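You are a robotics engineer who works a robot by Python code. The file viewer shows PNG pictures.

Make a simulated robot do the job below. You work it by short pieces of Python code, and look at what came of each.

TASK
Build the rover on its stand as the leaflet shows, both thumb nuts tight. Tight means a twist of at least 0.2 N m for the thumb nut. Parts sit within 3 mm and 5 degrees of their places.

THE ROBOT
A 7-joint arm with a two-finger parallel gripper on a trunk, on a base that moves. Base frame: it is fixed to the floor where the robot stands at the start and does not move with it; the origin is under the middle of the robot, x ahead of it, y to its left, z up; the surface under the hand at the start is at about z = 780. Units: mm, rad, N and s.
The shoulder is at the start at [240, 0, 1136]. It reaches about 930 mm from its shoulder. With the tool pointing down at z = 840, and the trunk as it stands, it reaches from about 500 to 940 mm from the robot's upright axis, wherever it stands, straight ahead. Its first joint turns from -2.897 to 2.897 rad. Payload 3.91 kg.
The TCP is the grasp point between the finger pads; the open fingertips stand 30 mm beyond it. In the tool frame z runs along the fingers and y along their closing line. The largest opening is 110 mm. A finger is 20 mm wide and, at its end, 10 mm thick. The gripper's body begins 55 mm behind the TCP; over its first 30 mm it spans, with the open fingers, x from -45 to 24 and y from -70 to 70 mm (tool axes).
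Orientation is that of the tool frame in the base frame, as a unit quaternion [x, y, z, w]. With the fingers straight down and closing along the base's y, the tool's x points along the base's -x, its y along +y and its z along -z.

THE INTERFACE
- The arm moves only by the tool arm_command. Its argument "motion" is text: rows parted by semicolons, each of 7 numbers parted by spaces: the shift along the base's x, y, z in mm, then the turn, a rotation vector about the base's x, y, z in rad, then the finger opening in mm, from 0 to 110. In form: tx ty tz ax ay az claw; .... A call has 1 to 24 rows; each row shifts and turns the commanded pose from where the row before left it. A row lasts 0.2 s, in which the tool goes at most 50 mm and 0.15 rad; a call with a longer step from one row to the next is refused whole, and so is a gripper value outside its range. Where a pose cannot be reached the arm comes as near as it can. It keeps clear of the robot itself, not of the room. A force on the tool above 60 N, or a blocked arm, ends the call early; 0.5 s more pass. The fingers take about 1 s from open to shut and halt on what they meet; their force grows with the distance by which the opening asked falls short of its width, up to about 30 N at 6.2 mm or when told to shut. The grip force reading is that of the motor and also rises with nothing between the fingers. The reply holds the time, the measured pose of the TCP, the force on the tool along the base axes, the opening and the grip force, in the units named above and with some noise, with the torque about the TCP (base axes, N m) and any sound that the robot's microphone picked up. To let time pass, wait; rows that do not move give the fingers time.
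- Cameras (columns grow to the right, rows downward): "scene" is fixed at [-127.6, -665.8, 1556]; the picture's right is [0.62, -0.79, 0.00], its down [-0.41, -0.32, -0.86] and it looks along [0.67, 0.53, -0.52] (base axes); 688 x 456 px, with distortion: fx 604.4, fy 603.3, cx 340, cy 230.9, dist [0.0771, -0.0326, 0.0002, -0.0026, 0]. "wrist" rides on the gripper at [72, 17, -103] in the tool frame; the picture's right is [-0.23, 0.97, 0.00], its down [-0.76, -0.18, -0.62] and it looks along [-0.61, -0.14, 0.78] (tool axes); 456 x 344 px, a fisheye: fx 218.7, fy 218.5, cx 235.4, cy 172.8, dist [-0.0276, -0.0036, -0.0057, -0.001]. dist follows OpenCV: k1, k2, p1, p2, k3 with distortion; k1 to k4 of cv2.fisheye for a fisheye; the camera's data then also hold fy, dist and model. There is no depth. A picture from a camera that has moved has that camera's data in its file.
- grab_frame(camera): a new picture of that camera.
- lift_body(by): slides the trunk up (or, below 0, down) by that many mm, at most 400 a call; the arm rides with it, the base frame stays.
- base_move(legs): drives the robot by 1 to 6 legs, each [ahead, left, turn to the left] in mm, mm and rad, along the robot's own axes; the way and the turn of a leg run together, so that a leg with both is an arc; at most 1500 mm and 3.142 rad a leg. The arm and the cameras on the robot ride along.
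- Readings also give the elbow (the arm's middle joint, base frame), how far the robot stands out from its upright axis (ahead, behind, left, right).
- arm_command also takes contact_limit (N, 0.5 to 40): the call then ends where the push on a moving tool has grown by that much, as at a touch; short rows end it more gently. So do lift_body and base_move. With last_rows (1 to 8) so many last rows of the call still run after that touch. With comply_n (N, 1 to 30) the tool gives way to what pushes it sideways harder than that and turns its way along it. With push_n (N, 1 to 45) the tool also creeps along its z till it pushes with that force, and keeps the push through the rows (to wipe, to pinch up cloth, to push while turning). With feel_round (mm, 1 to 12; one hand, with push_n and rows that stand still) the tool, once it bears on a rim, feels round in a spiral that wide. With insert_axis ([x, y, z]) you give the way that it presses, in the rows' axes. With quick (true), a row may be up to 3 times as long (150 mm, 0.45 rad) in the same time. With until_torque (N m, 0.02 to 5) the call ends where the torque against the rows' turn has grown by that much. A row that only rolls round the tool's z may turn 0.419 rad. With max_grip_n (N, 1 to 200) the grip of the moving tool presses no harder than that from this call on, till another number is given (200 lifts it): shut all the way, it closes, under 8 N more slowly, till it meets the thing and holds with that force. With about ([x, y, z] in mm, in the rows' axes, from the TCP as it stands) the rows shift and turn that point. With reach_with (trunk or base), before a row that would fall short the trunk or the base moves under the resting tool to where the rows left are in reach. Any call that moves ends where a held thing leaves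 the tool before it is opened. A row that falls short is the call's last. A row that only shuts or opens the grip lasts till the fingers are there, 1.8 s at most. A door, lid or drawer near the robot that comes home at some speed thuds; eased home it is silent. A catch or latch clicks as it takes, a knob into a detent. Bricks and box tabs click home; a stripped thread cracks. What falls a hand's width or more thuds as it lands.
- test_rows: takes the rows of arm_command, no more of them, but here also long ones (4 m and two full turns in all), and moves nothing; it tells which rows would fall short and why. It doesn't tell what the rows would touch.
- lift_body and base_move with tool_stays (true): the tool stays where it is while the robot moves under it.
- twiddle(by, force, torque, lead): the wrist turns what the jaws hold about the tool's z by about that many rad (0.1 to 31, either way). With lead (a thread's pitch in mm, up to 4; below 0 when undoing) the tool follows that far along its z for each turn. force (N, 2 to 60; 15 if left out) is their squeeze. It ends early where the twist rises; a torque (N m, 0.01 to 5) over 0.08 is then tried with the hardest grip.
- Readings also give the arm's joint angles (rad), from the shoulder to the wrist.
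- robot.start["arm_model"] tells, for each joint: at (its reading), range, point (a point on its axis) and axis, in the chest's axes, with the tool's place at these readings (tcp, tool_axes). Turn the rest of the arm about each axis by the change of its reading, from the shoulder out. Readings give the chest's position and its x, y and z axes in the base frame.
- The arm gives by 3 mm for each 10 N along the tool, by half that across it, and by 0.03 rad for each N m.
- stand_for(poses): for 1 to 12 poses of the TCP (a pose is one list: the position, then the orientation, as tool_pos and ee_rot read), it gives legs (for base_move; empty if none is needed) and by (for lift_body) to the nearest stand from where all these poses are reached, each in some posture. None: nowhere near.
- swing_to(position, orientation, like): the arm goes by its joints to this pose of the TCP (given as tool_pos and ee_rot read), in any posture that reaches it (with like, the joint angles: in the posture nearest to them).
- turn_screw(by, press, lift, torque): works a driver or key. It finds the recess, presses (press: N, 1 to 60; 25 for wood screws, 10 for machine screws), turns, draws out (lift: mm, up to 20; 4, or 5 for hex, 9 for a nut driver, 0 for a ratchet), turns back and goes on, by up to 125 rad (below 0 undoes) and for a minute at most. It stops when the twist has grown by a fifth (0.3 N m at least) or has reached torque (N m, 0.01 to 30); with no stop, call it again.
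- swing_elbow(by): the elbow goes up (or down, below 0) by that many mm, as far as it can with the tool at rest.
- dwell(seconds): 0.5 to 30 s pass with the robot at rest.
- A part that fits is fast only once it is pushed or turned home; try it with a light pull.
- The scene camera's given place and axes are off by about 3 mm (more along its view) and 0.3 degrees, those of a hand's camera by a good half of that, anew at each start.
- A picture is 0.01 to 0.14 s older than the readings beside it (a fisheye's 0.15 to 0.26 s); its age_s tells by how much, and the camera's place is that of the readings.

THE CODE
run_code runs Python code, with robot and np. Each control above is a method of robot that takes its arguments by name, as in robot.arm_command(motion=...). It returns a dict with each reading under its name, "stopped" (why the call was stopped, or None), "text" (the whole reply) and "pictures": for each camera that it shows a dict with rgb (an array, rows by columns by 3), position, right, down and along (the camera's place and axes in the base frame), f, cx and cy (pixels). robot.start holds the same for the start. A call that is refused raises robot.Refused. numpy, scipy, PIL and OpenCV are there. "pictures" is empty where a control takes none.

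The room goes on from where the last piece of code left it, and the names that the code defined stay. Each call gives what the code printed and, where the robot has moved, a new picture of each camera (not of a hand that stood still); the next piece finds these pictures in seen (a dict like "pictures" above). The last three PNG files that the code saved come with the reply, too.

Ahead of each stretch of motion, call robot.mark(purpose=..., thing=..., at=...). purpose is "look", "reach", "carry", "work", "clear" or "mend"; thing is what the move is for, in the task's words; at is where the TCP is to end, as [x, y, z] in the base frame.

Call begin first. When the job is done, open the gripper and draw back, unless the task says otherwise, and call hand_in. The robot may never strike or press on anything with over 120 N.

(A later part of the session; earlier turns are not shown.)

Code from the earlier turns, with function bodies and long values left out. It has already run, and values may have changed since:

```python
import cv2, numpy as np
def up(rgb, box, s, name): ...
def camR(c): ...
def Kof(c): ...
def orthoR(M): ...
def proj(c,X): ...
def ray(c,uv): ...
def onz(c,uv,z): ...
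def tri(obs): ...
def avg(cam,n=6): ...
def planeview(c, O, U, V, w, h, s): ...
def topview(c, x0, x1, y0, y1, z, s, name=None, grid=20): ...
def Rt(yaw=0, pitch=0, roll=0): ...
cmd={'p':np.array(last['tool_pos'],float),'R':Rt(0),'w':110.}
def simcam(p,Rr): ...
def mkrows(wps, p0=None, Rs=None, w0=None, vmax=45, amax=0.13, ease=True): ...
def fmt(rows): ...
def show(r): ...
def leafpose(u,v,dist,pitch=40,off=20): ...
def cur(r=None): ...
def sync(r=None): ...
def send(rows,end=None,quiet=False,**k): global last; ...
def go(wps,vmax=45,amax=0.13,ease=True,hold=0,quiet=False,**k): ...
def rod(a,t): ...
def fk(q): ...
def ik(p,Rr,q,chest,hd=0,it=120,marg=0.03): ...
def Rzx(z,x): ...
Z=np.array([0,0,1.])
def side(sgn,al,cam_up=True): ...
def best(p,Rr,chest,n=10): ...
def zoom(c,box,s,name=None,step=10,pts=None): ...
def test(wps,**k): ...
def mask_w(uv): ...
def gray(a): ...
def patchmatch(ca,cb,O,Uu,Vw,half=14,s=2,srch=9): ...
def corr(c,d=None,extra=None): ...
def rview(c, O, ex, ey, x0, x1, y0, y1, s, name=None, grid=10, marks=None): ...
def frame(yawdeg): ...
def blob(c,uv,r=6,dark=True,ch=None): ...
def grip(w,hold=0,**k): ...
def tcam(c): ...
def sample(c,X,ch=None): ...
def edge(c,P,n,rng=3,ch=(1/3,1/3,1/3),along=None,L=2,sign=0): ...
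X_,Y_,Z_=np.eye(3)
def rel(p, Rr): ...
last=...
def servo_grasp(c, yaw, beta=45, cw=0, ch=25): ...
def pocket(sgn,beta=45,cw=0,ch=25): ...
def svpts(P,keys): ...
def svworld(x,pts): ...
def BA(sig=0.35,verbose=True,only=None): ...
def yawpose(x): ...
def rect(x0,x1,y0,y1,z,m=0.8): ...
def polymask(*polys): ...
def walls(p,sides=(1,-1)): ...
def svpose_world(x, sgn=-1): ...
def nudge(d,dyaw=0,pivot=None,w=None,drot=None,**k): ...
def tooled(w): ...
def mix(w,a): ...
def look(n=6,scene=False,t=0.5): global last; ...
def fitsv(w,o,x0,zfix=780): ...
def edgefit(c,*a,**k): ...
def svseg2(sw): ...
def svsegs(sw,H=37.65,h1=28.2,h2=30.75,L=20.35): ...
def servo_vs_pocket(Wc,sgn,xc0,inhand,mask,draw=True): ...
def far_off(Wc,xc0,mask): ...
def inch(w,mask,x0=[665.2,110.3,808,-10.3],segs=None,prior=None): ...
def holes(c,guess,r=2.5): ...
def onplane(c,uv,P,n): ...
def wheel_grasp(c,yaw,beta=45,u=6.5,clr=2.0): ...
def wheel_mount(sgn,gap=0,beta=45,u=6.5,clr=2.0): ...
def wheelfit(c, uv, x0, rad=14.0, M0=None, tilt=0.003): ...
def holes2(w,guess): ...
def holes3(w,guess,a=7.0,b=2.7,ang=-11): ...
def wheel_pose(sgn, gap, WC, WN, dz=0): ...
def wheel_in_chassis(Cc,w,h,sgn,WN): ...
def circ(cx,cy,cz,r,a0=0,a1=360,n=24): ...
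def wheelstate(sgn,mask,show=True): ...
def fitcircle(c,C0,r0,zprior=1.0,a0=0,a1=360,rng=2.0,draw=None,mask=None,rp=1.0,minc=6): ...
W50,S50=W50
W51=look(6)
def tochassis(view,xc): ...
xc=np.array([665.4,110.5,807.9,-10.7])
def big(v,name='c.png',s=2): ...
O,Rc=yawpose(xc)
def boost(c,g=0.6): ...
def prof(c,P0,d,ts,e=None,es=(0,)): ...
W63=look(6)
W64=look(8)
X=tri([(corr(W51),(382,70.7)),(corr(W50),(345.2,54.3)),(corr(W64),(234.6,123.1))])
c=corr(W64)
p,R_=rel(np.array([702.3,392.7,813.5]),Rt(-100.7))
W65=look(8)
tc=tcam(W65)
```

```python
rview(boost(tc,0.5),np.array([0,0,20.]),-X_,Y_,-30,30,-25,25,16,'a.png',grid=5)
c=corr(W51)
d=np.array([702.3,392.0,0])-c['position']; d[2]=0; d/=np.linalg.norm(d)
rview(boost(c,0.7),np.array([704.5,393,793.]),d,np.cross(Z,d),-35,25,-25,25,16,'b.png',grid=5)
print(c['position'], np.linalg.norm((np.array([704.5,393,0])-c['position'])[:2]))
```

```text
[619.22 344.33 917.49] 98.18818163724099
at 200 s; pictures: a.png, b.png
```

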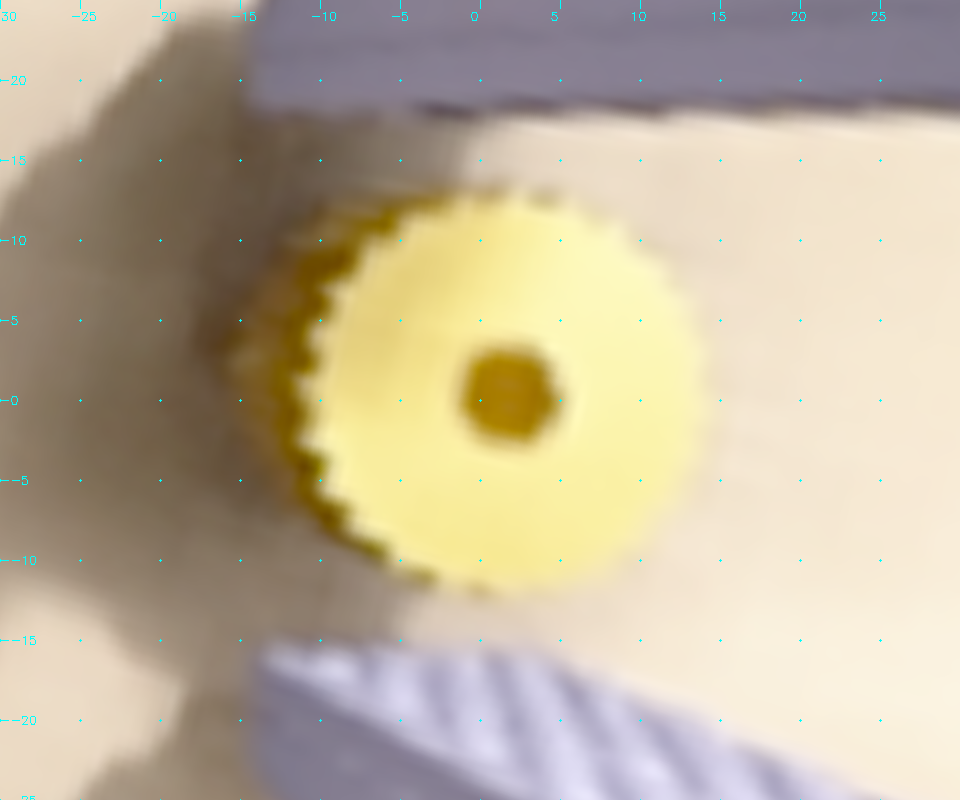

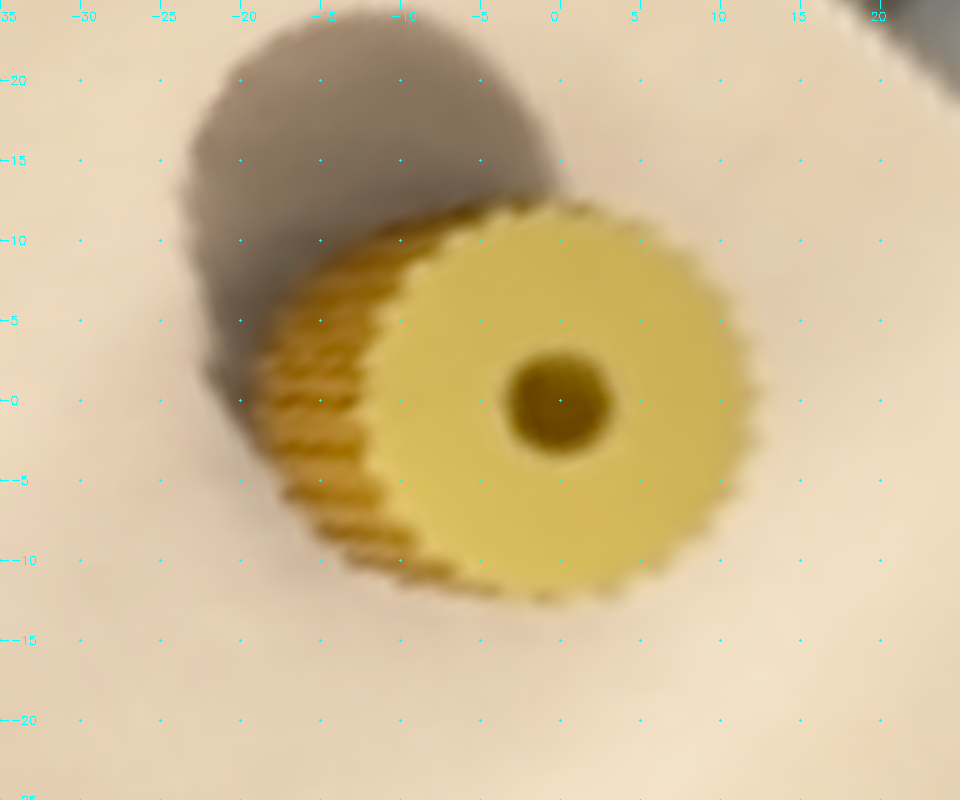

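```python
nudge(Rc@np.array([2.2,0.2,-0.5]))
grip(11)
robot.mark(purpose="carry",thing="thumb nut",at=[677.8,176,875])
go([(cmd['p']+np.array([0,0,30.]),cmd['R'],11)],vmax=20)
W66=look(8)
tc=tcam(W66)
for z in (19,20,21,22):
    print(fitcircle(tc,np.array([0,0,z*1.]),3.2,zprior=0.01),fitcircle(tc,np.array([0,0,z*1.]),12.2,zprior=0.01))
rview(boost(tc,0.7),np.array([0,0,20.]),-X_,Y_,-30,30,-25,25,16,'a.png',grid=5)
```

```text
t 200.5 pos [703.1, 391.1, 811.8] rot [0.768, 0.64, 0.0, -0.001] F [0.3, -0.2, -0.3] T [0.0, 0.02, -0.02] w 35.1 g 0.1 | stopped: None
   > joints allow a turn about the tool's z of: [1.047, -4.712]
t 201.2 pos [702.8, 390.9, 811.7] rot [0.768, 0.64, 0.0, -0.002] F [-0.5, -0.3, -0.3] T [0.01, 0.04, 0.02] w 23.3 g 30.0 | stopped: None
   > mean force: [-0.1, 0.1, -0.05]
   > joints allow a turn about the tool's z of: [1.047, -4.712]
t 202.2 pos [702.4, 390.9, 842.4] rot [0.768, 0.64, 0.0, -0.001] F [0.5, -0.8, -0.5] T [0.02, -0.02, -0.01] w 23.3 g 29.3 | stopped: None
   > joints allow a turn about the tool's z of: [1.222, -4.712]
look at [702.4, 390.9, 842.3] [0.768, 0.64, 0.0, -0.001] F [-0.1, -0.6, -0.3] T [-0.02, -0.01, 0.0] w 23.3 cmd-err [-1.09 -0.3  -0.1 ] [0.09 0.07 0.05] elbow [351.5, 343.8, 1127.6]
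[ 0.72 -0.24 19.    3.2 ] [ 0.59 -0.23 19.   12.28]
[ 0.14 -0.38 20.    3.23] [ 0.01 -0.37 20.   12.37]
[-0.44 -0.52 21.    3.25] [-0.57 -0.51 21.   12.47]
[-1.02 -0.67 22.    3.28] [-1.15 -0.66 22.   12.57]
at 203 s; pictures: scene, wrist, a.png
```

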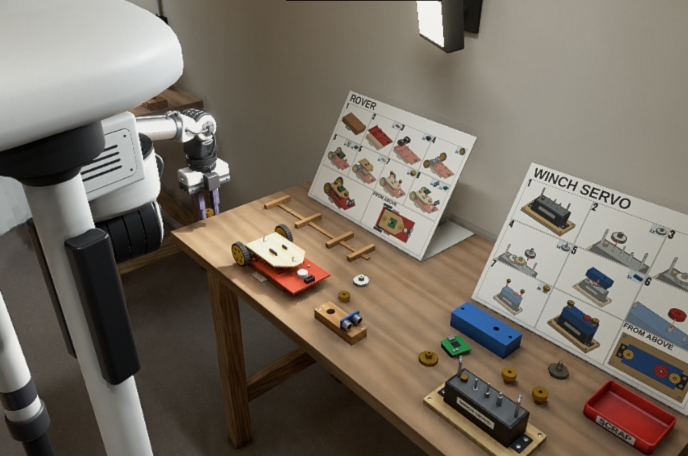

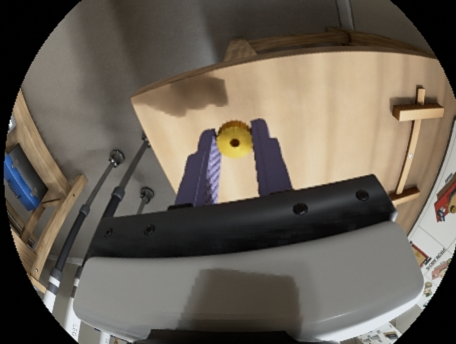

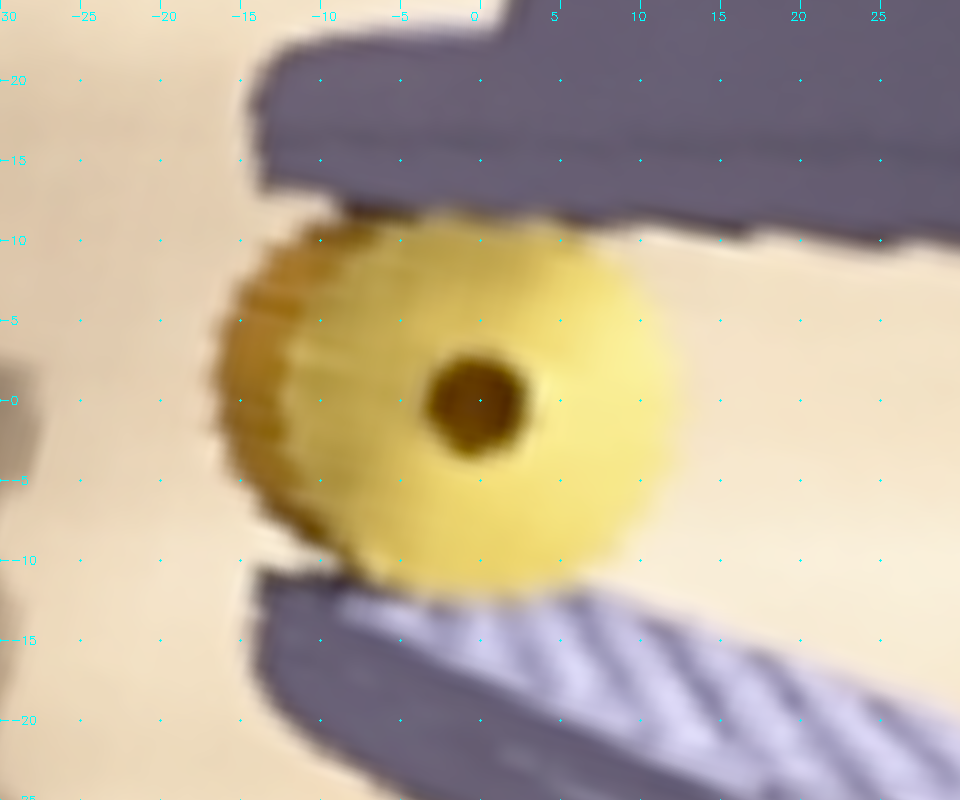

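```python
robot.mark(purpose="carry",thing="thumb nut",at=[677.5,175.5,875])
go([(np.array([697,350,885.]),Rt(-100.7),11),(np.array([680,200,897.]),Rt(-100.7),11),(np.array([677.3,175.0,887.]),Rt(-100.7),11)])
W67=look(8)
tc=tcam(W67)
big(W67,'a.png',2)
zoom(W67,(195,85,275,165),11,'b.png',step=5)
zt=W67['tp'][2]-833.2
rview(tc,np.array([0,0,zt]),-X_,Y_,-30,80,-50,50,8,'c.png',grid=5)
```

```text
t 204.6 pos [676.1, 176.5, 886.1] rot [0.771, 0.637, 0.0, -0.001] F [-0.2, 0.1, -0.7] T [0.03, -0.01, 0.02] w 23.3 g 30.2 | stopped: None
   > joints allow a turn about the tool's z of: [1.745, -4.189]
look at [676.2, 176.3, 886.6] [0.771, 0.637, 0.0, -0.001] F [-0.2, 0.3, 0.3] T [0.04, 0.03, 0.01] w 23.3 cmd-err [-1.1  1.3 -0.4] [ 0.09  0.07 -0.17] elbow [360.7, 341.7, 1158.3]
at 205 s; pictures: scene, wrist, a.png, b.png, c.png
```

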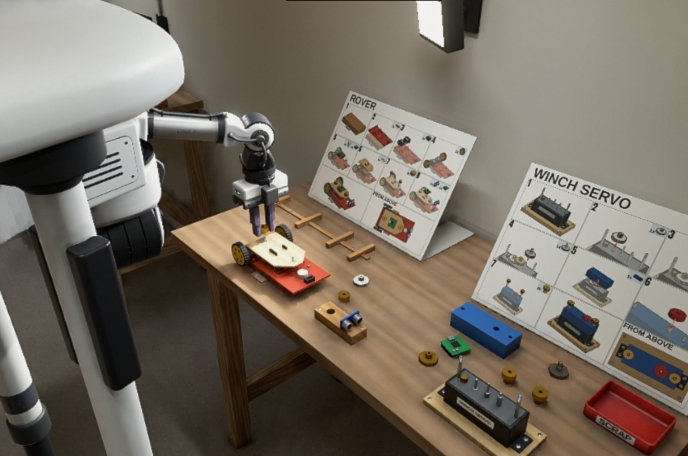

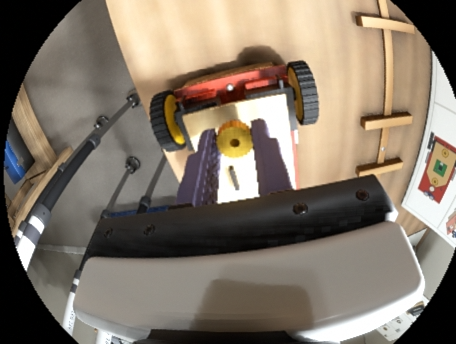

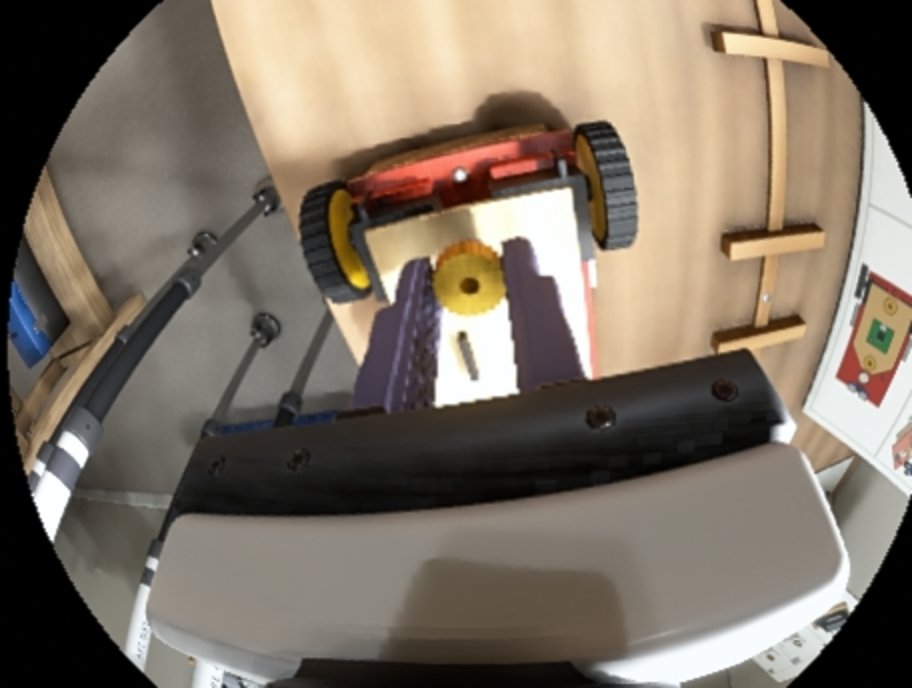

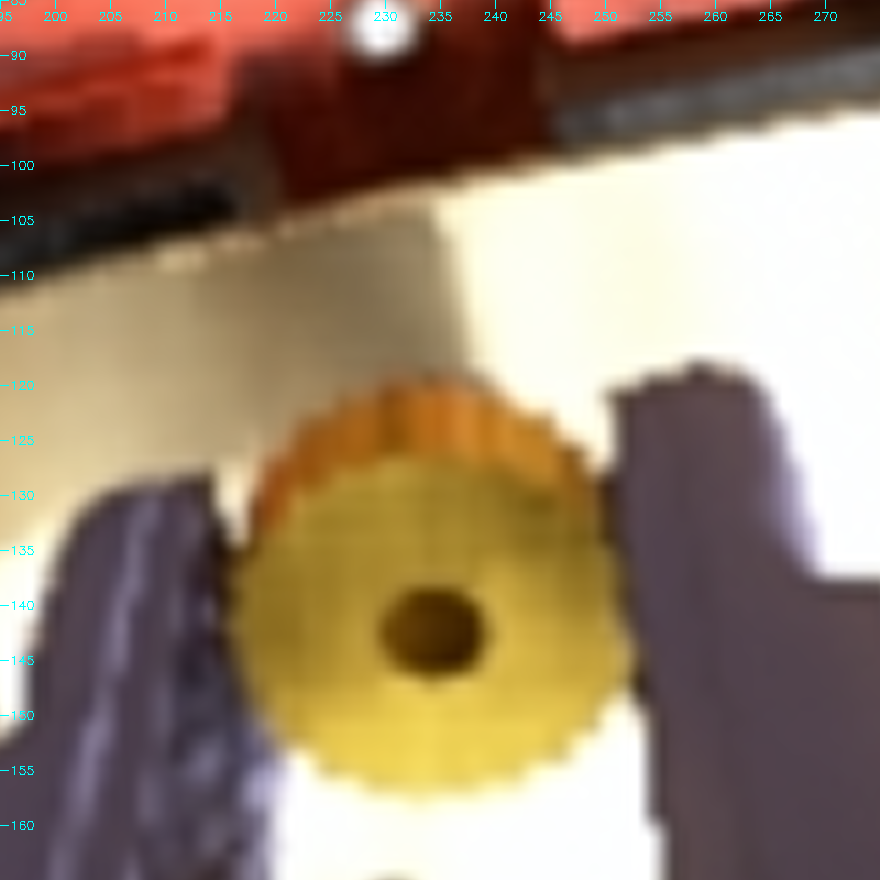

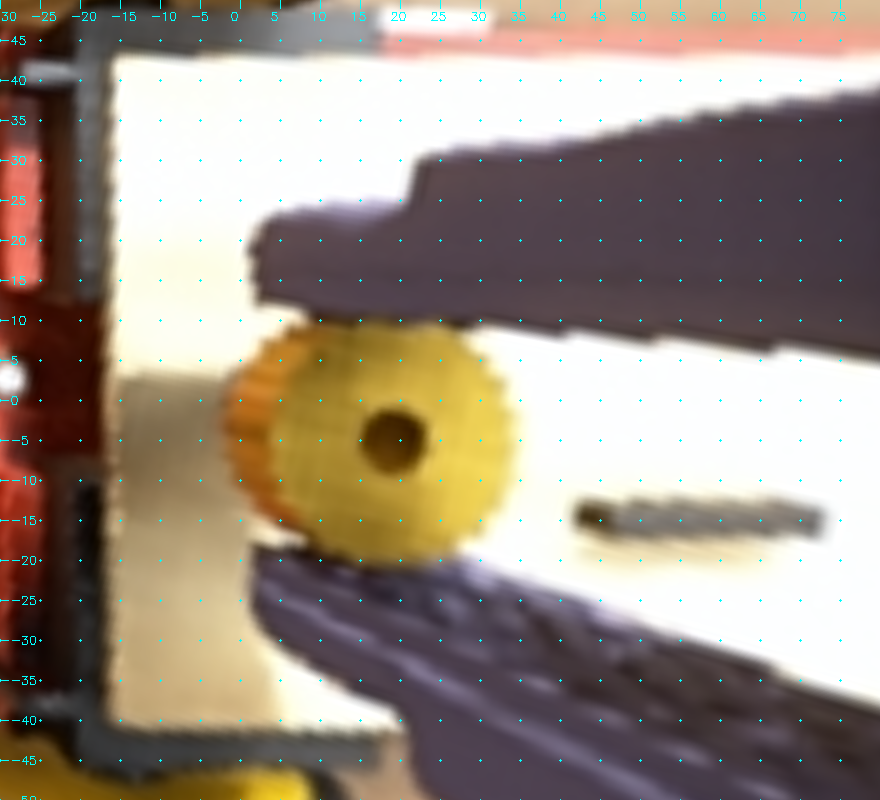

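```python
nudge(Rc@np.array([1.5,1.4,-9.5]),vmax=8)
W68=look(8)
tc=tcam(W68)
zt=W68['tp'][2]-833.2
rview(tc,np.array([0,0,zt]),-X_,Y_,-30,80,-50,50,8,'c.png',grid=5)
def edge1(c,P0,d,rng,e,es,ch=1):
    ts=np.arange(-rng,rng,0.1); p=prof(c,P0,d,ts,e,es).mean(1)
    g=np.abs(np.gradient(p)); g=np.where(g>0.5*g.max(),g,0); return (ts*g).sum()/g.sum()
for v in (W67,W68):
    tc=tcam(v); zt=v['tp'][2]-833.2
    print(edge1(tc,np.array([8,42,zt]),Y_,3,X_,np.arange(-5,5.)), edge1(tc,np.array([8,-42,zt]),Y_,3,X_,np.arange(-5,5.)), edge1(tc,np.array([17,25,zt]),X_,3,Y_,np.arange(-10,10.)), edge1(tc,np.array([17,-25,zt]),X_,3,Y_,np.arange(-10,10.)))
```

```text
t 206.0 pos [678.4, 172.2, 877.8] rot [0.771, 0.637, 0.0, -0.001] F [-1.6, -1.0, -0.2] T [-0.01, -0.03, 0.02] w 23.3 g 29.9 | stopped: None
   > joints allow a turn about the tool's z of: [1.745, -4.189]
look at [678.3, 172.4, 877.9] [0.771, 0.637, 0.0, -0.001] F [-0.1, -0.6, -1.4] T [-0.04, -0.01, 0.05] w 23.3 cmd-err [-0.1  -0.87  0.4 ] [ 0.09  0.07 -0.17] elbow [366.9, 342.2, 1153.1]
0.9012532748721367 0.9239175270895679 -1.0177117305509307 -0.5300182959747596
-0.7667693734560368 -1.2662728021232588 1.4751493859601825 2.1943911744564066
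at 207 s; pictures: scene, wrist, c.png
```

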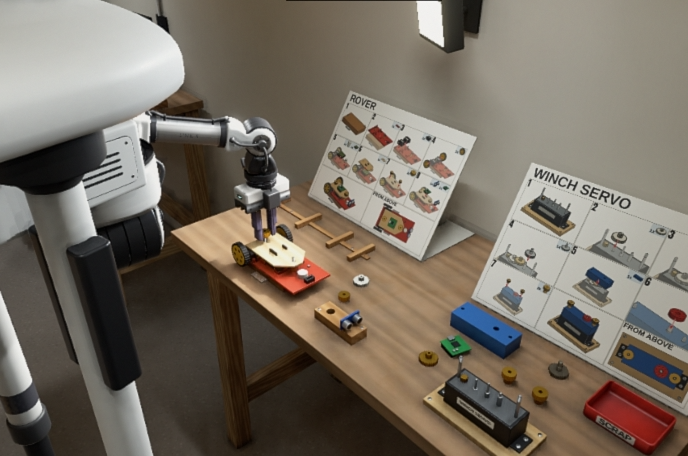

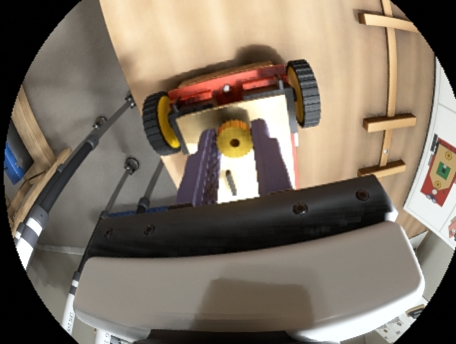

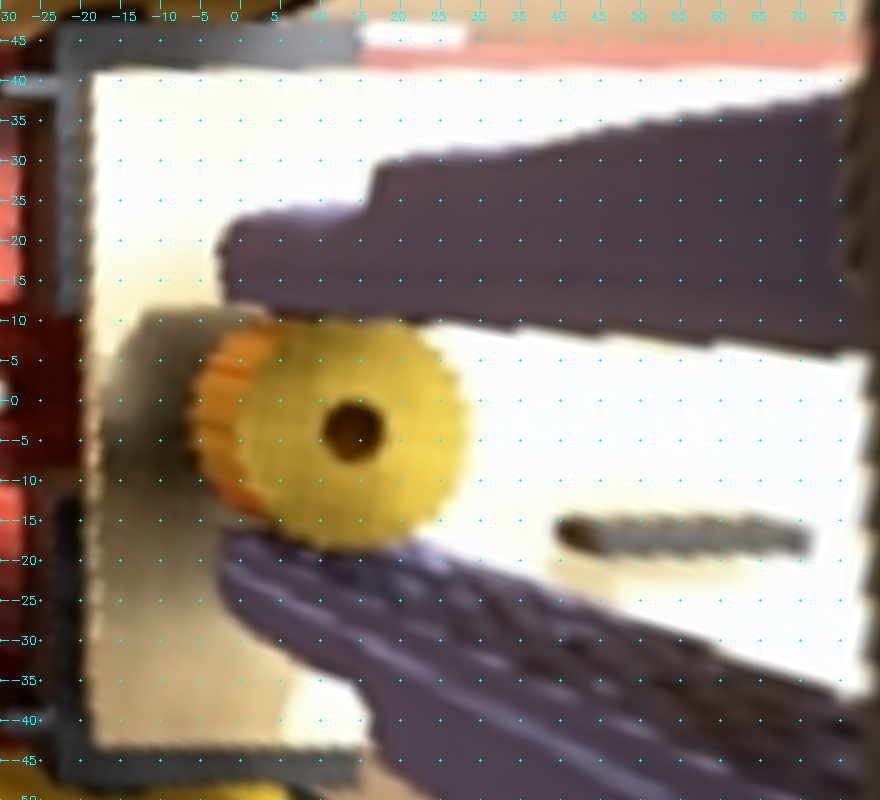

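```python
d=Rc@np.array([-0.7,-0.45,0])
go([(cmd['p']+d+np.array([0,0,-1.0]),cmd['R'],11),(cmd['p']+d+np.array([0,0,-14]),cmd['R'],11)],vmax=1.2,ease=False,contact_limit=4)
W69=look(8)
tc=tcam(W69)
zt=W69['tp'][2]-833.2
rview(tc,np.array([0,0,zt]),-X_,Y_,-30,80,-50,50,8,'c.png',grid=5)
print(edge1(tc,np.array([8,42,zt]),Y_,3,X_,np.arange(-5,5.)), edge1(tc,np.array([8,-42,zt]),Y_,3,X_,np.arange(-5,5.)), edge1(tc,np.array([17,25,zt]),X_,3,Y_,np.arange(-10,10.)), edge1(tc,np.array([17,-25,zt]),X_,3,Y_,np.arange(-10,10.)))
print(fitcircle(tc,np.array([0,0,20.]),3.2,zprior=0.01))
```

```text
t 208.9 pos [676.6, 174.3, 870.2] rot [0.771, 0.637, 0.0, -0.001] F [-0.9, -0.1, 0.8] T [-0.03, 0.02, 0.0] w 23.3 g 29.2 | stopped: stopped in row 9: the force on the tool changed by as much as was asked; the commanded pose now lies on the row's line, as far along as the tool got
   > joints allow a turn about the tool's z of: [1.745, -4.189]
   > stopped in row 9: the force on the tool changed by as much as was asked; the commanded pose now lies on the row's line, as far along as the tool got
look at [676.6, 174.3, 870.2] [0.771, 0.637, 0.0, -0.001] F [0.0, 0.4, 0.1] T [0.03, 0.01, -0.04] w 23.3 cmd-err [0. 0. 0.] [0. 0. 0.] elbow [364.5, 338.1, 1147.2]
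0.27786868805367415 -0.25675420047065317 0.7875460354255573 1.5989440185435735
[ 0.01 -0.42 20.    3.22]
at 209 s; pictures: scene, wrist, c.png
```

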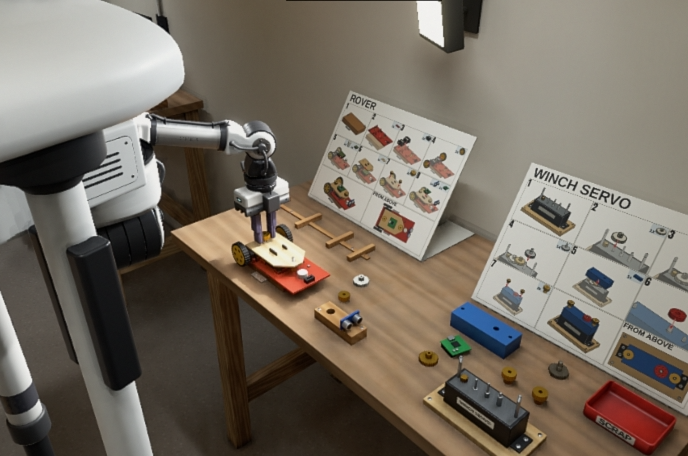

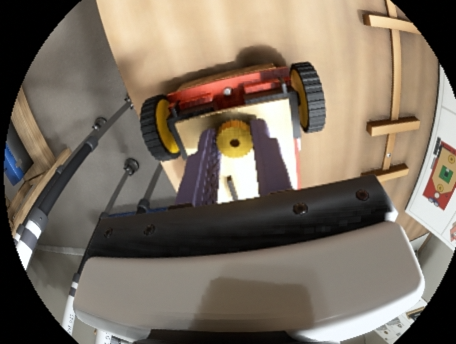

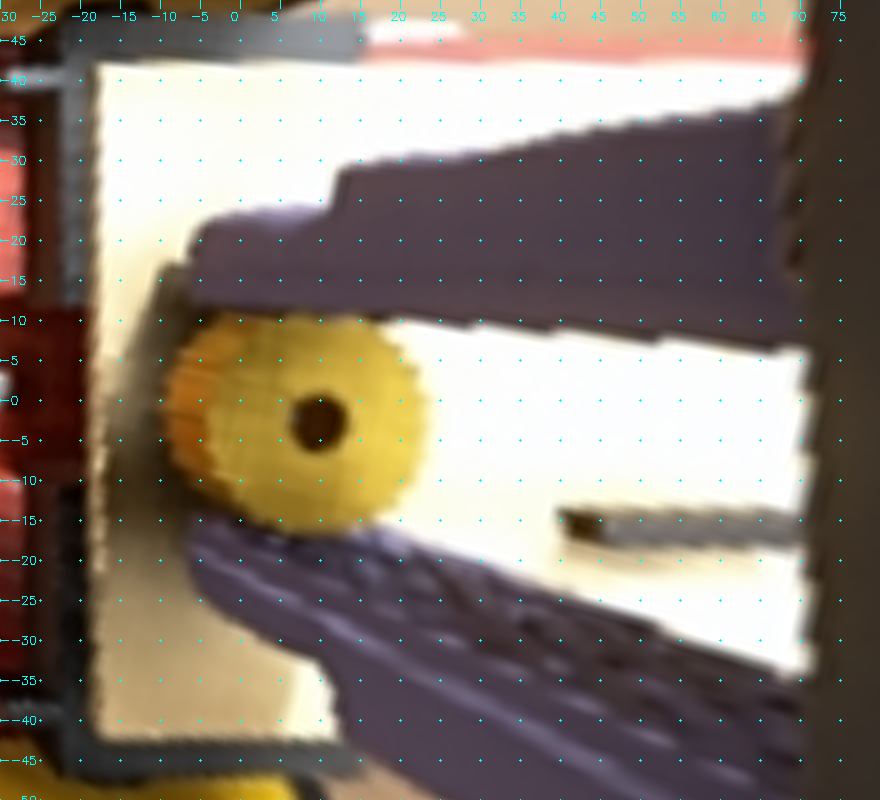

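```python
robot.mark(purpose="work",thing="thumb nut",at=[676.6,174.3,864])
r=robot.twiddle(by=12.6,force=15,torque=0.3,lead=1.0)
print(r['text'])
last=r; sync(r); cmd['w']=r['width']
```

```text
time: 254.8
tool_pos: [678.1, 174.1, 867.6]
ee_rot: [0.781, 0.625, -0.005, -0.003]
contact_force: [1.0, 1.0, 0.8]
mean force: [-0.03, 0.14, 0.24]
ft_torque: [0.01, 0.0, -0.02]
width: 38.2
grip_force: 0.1
joint angles: [-1.311, 1.087, 1.372, 1.894, -1.161, -1.899, 1.325]
elbow: [354.9, 300.5, 974.4]
trunk travel left (down, up): [-651.0, 32.0]
robot x, y, heading: [-1.7, -1.3, 0.004]
stands out: [739.0, 340.0, 380.0, 340.0]
chest position: [139.9, 0.7, 1135.2]
chest axes: [[1.0, 0.0, 0.0], [0.0, 1.0, 0.0], [0.0, 0.0, 1.0]]
fingers rolled: 12.601
strokes: 5
at 255 s; pictures: scene, wrist
```

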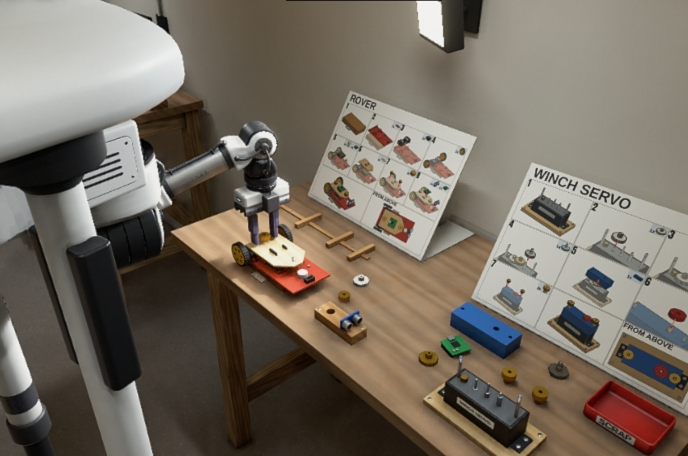

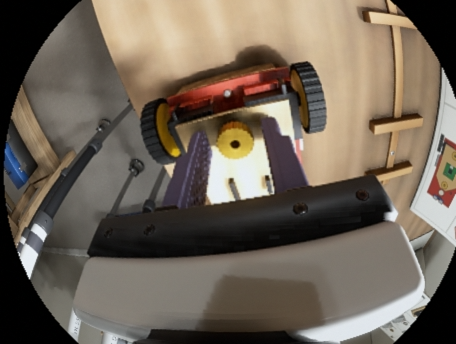

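```python
W70=look(8)
def nutgap(v,show=None):
    tc=tcam(v); zt=v['tp'][2]-833.2
    a=edge1(tc,np.array([8,42,zt]),Y_,3,X_,np.arange(-5,5.)); b=edge1(tc,np.array([8,-42,zt]),Y_,3,X_,np.arange(-5,5.))
    e=edge1(tc,np.array([17,28,zt]),X_,3.5,Y_,np.arange(-8,8.)); f=edge1(tc,np.array([17,-28,zt]),X_,3.5,Y_,np.arange(-8,8.))
    print('deck',zt,np.round([a,b,e,f],2))
    for z in (19,20,21,22,23):
        print(fitcircle(tc,np.array([-(z-20)*.58,0,z*1.]),3.2,zprior=0.01),fitcircle(tc,np.array([-(z-20)*.58,0,z*1.]),12.3,zprior=0.01))
    if show: rview(tc,np.array([0,0,zt]),-X_,Y_,-30,80,-50,50,8,show,grid=5)
nutgap(W69); nutgap(W70,'c.png')
```

```text
look at [678.1, 174.1, 867.6] [0.781, 0.625, -0.005, -0.003] F [0.1, 0.6, -0.1] T [0.02, 0.0, -0.03] w 38.2 cmd-err [0. 0. 0.] [0. 0. 0.] elbow [354.9, 300.5, 974.4]
deck 37.0 [ 0.28 -0.26  0.76  1.42]
[ 0.59 -0.28 19.    3.2 ] [ 0.71 -0.37 19.   12.15]
[ 0.01 -0.42 20.    3.22] [ 0.13 -0.51 20.   12.25]
[-0.57 -0.57 21.    3.25] [-0.45 -0.66 21.   12.34]
[-1.14 -0.71 22.    3.27] [-1.03 -0.8  22.   12.44]
[-1.72 -0.85 23.    3.3 ] [-1.61 -0.95 23.   12.54]
deck 34.39999999999998 [-0.1   0.38  0.71  0.21]
[-0.35 -0.25 19.    3.2 ] [-0.34 -0.16 19.   12.14]
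[-0.94 -0.39 20.    3.22] [-0.93 -0.3  20.   12.24]
[-1.52 -0.54 21.    3.25] [-1.51 -0.44 21.   12.33]
[-2.11 -0.68 22.    3.27] [-2.1  -0.58 22.   12.43]
[-2.7  -0.82 23.    3.3 ] [-2.69 -0.73 23.   12.53]
at 255 s; pictures: scene, wrist, c.png
```

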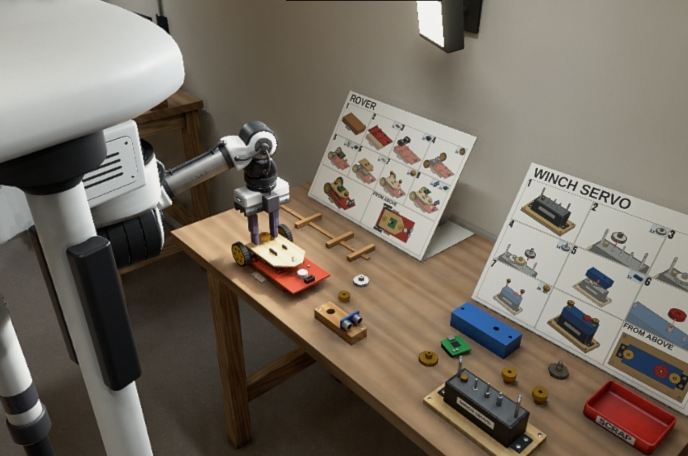

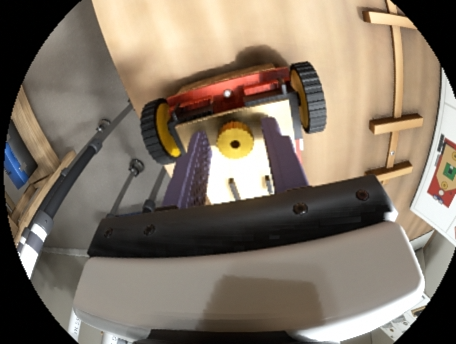

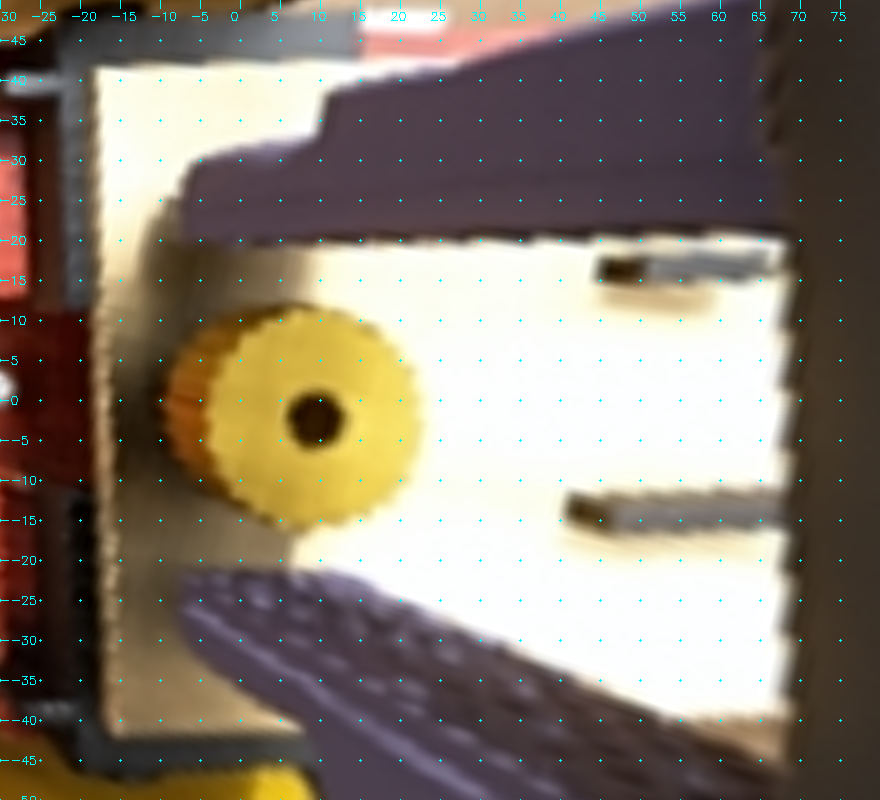

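```python
robot.mark(purpose="work",thing="thumb nut",at=[678,173.7,865.5])
r=robot.arm_command(motion="-0.1 -0.4 2.0 0 0 0 33")
r=robot.twiddle(by=31,force=15,torque=0.3,lead=1.0)
print(r['text'])
last=r; sync(r); cmd['w']=r['width']
```

```text
time: 316.3
tool_pos: [677.5, 174.9, 867.6]
ee_rot: [1.0, -0.028, -0.008, -0.002]
contact_force: [0.4, -0.5, 0.0]
mean force: [-0.49, 0.38, -0.33]
ft_torque: [0.0, -0.01, 0.02]
width: 38.4
grip_force: 0.1
joint angles: [-1.319, 1.14, 1.417, 1.894, -1.199, -1.852, 2.707]
elbow: [355.6, 308.2, 989.9]
trunk travel left (down, up): [-651.0, 32.0]
robot x, y, heading: [-1.7, -1.3, 0.004]
stands out: [779.0, 340.0, 387.0, 340.0]
chest position: [139.9, 0.7, 1135.0]
chest axes: [[1.0, 0.0, 0.0], [0.0, 1.0, 0.0], [0.0, 0.0, 1.0]]
fingers rolled: 17.104
strokes: 6
at 316 s; pictures: scene, wrist
```

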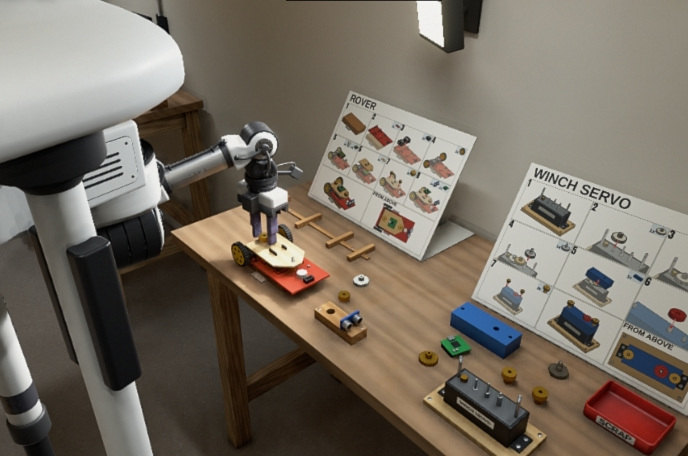

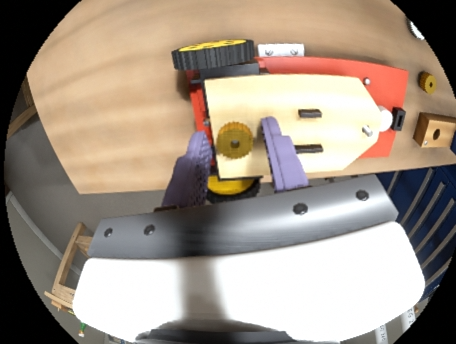

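```python
print({k:v for k,v in r.items() if k not in('pictures','text')})
W71=look(8)
zoom(W71,(180,90,300,200),8,'a.png')
tc=tcam(W71)
for z in (19,20,21,22,23):
    print(fitcircle(tc,np.array([-(z-20)*.58,0,z*1.]),3.2,zprior=0.01),fitcircle(tc,np.array([-(z-20)*.58,0,z*1.]),12.3,zprior=0.01))
ci=tochassis(W71,xc)
rview(ci,np.array([0,0,25.3]),X_,Y_,-100,70,-55,55,6,'b.png',grid=5)
```

```text
{'stopped': None, 'time': 316.3, 'tool_pos': [677.5, 174.9, 867.6], 'ee_rot': [1.0, -0.028, -0.008, -0.002], 'contact_force': [0.4, -0.5, 0.0], 'mean force': [-0.49, 0.38, -0.33], 'ft_torque': [0.0, -0.01, 0.02], 'width': 38.4, 'grip_force': 0.1, 'joint angles': [-1.319, 1.14, 1.417, 1.894, -1.199, -1.852, 2.707], 'elbow': [355.6, 308.2, 989.9], 'trunk travel left (down, up)': [-651.0, 32.0], 'robot x, y, heading': [-1.7, -1.3, 0.004], 'stands out': [779.0, 340.0, 387.0, 340.0], 'chest position': [139.9, 0.7, 1135.0], 'chest axes': [[1.0, 0.0, 0.0], [0.0, 1.0, 0.0], [0.0, 0.0, 1.0]], 'fingers rolled': 17.104, 'strokes': 6}
look at [677.5, 174.9, 867.5] [1.0, -0.028, -0.008, -0.002] F [0.2, 0.5, 1.0] T [-0.01, 0.02, -0.02] w 38.4 cmd-err [ 0.   0.  -0.1] [0. 0. 0.] elbow [355.6, 308.2, 989.9]
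[-0.24 -0.27 19.    3.18] [-0.22 -0.66 19.   12.09]
[-0.82 -0.41 20.    3.2 ] [-0.8  -0.82 20.   12.2 ]
[-1.41 -0.56 21.    3.23] [-1.4  -0.96 21.   12.28]
[-1.99 -0.7  22.    3.26] [-2.02 -1.07 22.   12.35]
[-2.58 -0.85 23.    3.28] [-2.57 -1.24 23.   12.48]
at 317 s; pictures: scene, wrist, a.png, b.png
```

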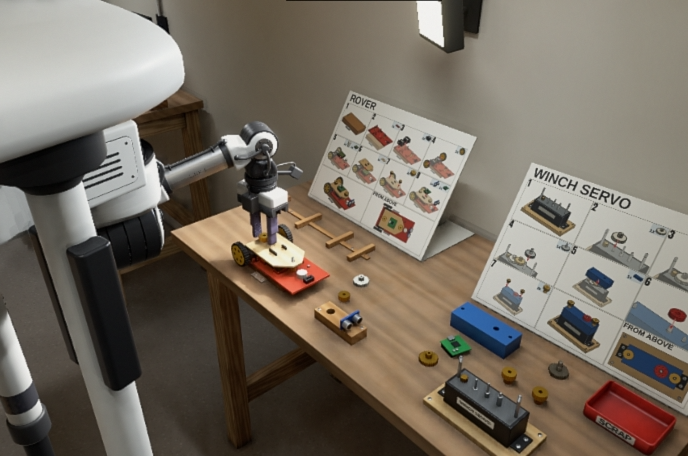

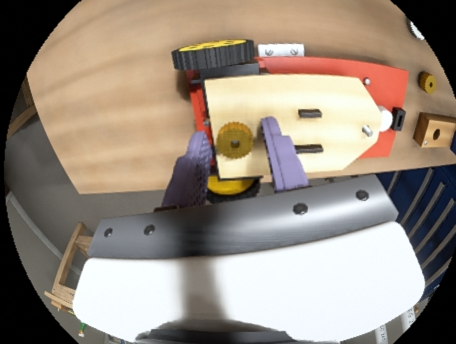

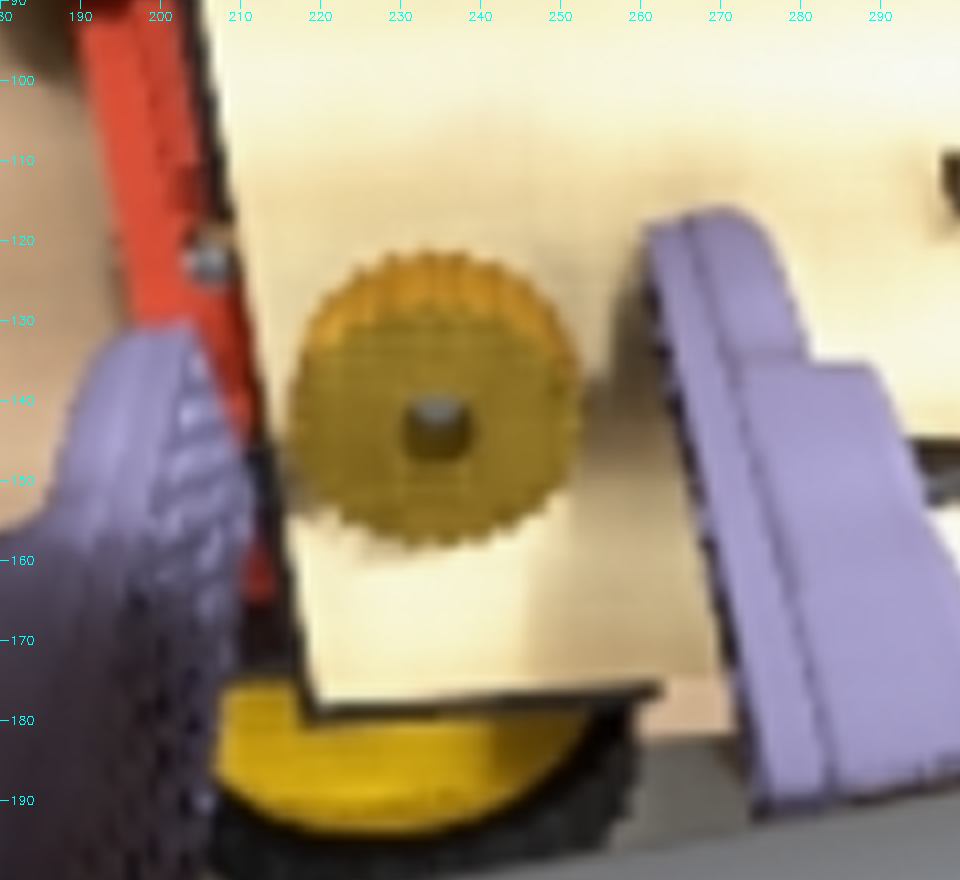

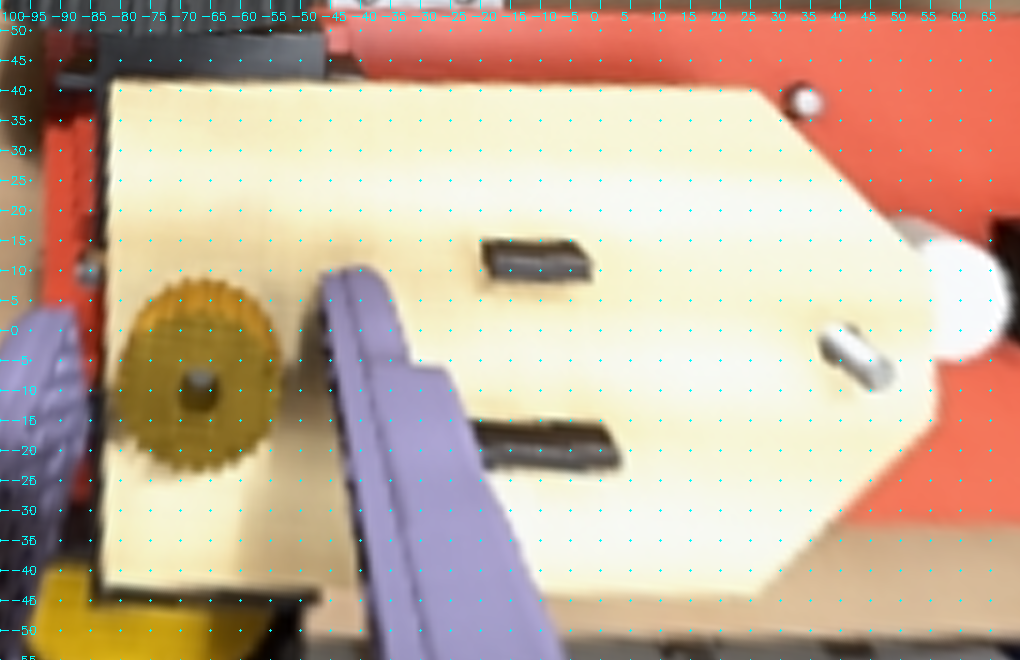

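```python
from scipy.optimize import least_squares
def edgepts(c,P0,P1,n,normal,rng=2.5):
    out=[]
    e=(P1-P0)/np.linalg.norm(P1-P0)
    for s in np.linspace(0,1,n):
        P=P0+s*(P1-P0)
        t=edge1(c,P,normal,rng,e,np.arange(-1.5,1.6,0.75))
        out.append(proj(c,(P+t*normal)[None])[0])
    return np.array(out)
for nm in ('W69','W70','W71'):
    v=globals()[nm]; ci=tochassis(v,xc); zd=25.3
    xs=(-80,-68) if nm!='W71' else (-80,-55)
    A=edgepts(ci,np.array([xs[0],41.5,zd]),np.array([-50 if nm!='W71' else 20,41.5,zd]),10,Y_)
    B=edgepts(ci,np.array([xs[0],-42.7,zd]),np.array([xs[1],-42.7,zd]),6,Y_)
    Cc=edgepts(ci,np.array([-83.2,20,zd]),np.array([-83.2,38,zd]),6,X_,3)
    D=edgepts(ci,np.array([-83.2,-38,zd]),np.array([-83.2,-24,zd]),6,X_,3)
    f=lambda U:np.array([np.ravel(onz(ci,u,zd)) for u in U])
    a,b,c_,d_=f(A),f(B),f(Cc),f(D)
    ya=np.polyval(np.polyfit(a[:,0],a[:,1],1),-67); yb=b[:,1].mean()
    print(nm,'far',round(ya,2),'near',round(yb,2),'width',round(ya-yb,2),'rear',c_[:,0].mean().round(2),d_[:,0].mean().round(2),'cam',np.round(ci['position'],1))
    tc=tcam(v); h=fitcircle(tc,np.array([-.5,0,20.]),12.3,zprior=0.01); uv=proj(tc,h[None,:3])[0]
    for z in (37,39,41,43): 
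        P=np.ravel(onz(ci,uv,z)); zt=v['tp'][2]-807.9-z
        print('   z',z,np.round(P,2),'r',round(h[3]*(103+zt)/123,2))
```

```text
W69 far 41.26 near -43.19 width 84.45 rear -82.48 -83.21 cam [-137.7   17.3  168.6]
   z 37 [-61.87  -2.17  37.  ] r 12.77
   z 39 [-63.02  -1.87  39.  ] r 12.58
   z 41 [-64.18  -1.58  41.  ] r 12.38
   z 43 [-65.33  -1.28  43.  ] r 12.18
W70 far 42.23 near -41.28 width 83.51 rear -81.58 -82.78 cam [-137.7   22.1  165.4]
   z 37 [-62.27  -0.35  37.  ] r 12.51
   z 39 [-63.45  -0.    39.  ] r 12.31
   z 41 [-64.62   0.35  41.  ] r 12.11
   z 43 [-65.8    0.69  43.  ] r 11.91
W71 far 41.43 near -43.03 width 84.45 rear -81.95 -82.93 cam [-57.3  76.5 164.5]
   z 37 [-66.43  -2.92  37.  ] r 12.45
   z 39 [-66.28  -1.68  39.  ] r 12.25
   z 41 [-66.14  -0.43  41.  ] r 12.05
   z 43 [-66.     0.81  43.  ] r 11.85
at 317 s; pictures: none, as the robot has not moved
```

```python
robot.mark(purpose="work",thing="thumb nut",at=[677.5,174.9,865.5])
r=robot.twiddle(by=31,force=15,torque=0.3,lead=0.8)
print(r['text'])
last=r; sync(r); cmd['w']=r['width']
```

```text
time: 364.4
tool_pos: [677.3, 176.1, 865.9]
ee_rot: [0.884, 0.467, -0.006, -0.005]
contact_force: [-0.3, 0.4, 0.4]
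mean force: [-0.13, -0.17, -0.09]
ft_torque: [0.0, 0.04, 0.01]
width: 38.5
grip_force: 0.1
joint angles: [-1.321, 1.138, 1.421, 1.894, -1.197, -1.848, 1.681]
elbow: [352.5, 310.5, 990.2]
trunk travel left (down, up): [-650.0, 32.0]
robot x, y, heading: [-1.7, -1.3, 0.004]
stands out: [760.0, 340.0, 387.0, 340.0]
chest position: [139.9, 0.7, 1135.0]
chest axes: [[1.0, 0.0, 0.0], [0.0, 1.0, 0.0], [0.0, 0.0, 1.0]]
fingers rolled: 7.837
strokes: 5
stopped: it turns too hard, or the strokes slip, at about 0.27 N m
at 364 s; pictures: scene, wrist
```

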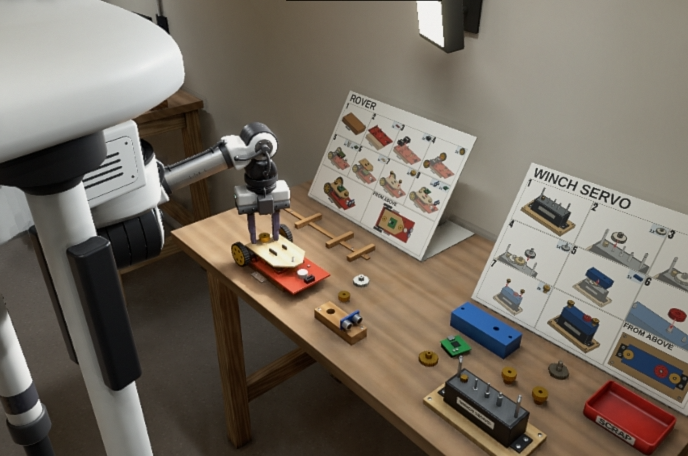

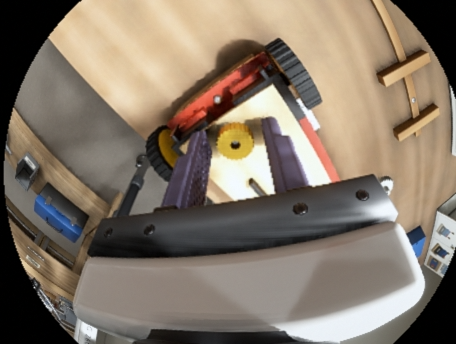

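```python
W72=look(8)
zoom(W72,(180,80,300,200),8,'a.png')
v=W72; ci=tochassis(v,xc); zd=25.3
rview(ci,np.array([0,0,25.3]),X_,Y_,-100,20,-55,55,8,'b.png',grid=5)
tc=tcam(v); h=fitcircle(tc,np.array([-.5,0,20.]),12.3,zprior=0.01); uv=proj(tc,h[None,:3])[0]; print(h,ci['position'])
for z in (35,37,39,41): 
    P=np.ravel(onz(ci,uv,z)); zt=v['tp'][2]-807.9-z
    print('   z',z,np.round(P,2),'r',round(h[3]*(103+zt)/123,2))
S=avg('scene',10); zoom(S,(235,215,315,275),12,'c.png')
```

```text
look at [677.3, 176.1, 865.9] [0.884, 0.467, -0.006, -0.005] F [0.1, -0.1, -0.2] T [0.02, 0.02, 0.03] w 38.5 cmd-err [0. 0. 0.] [0. 0. 0.] elbow [352.5, 310.5, 990.2]
[-1.35 -0.42 20.   12.27] [-126.51   46.71  163.49]
   z 35 [-64.15  -2.88  35.  ] r 12.57
   z 37 [-65.12  -2.11  37.  ] r 12.37
   z 39 [-66.09  -1.34  39.  ] r 12.17
   z 41 [-67.06  -0.57  41.  ] r 11.97
at 365 s; pictures: scene, wrist, a.png, b.png, c.png
```

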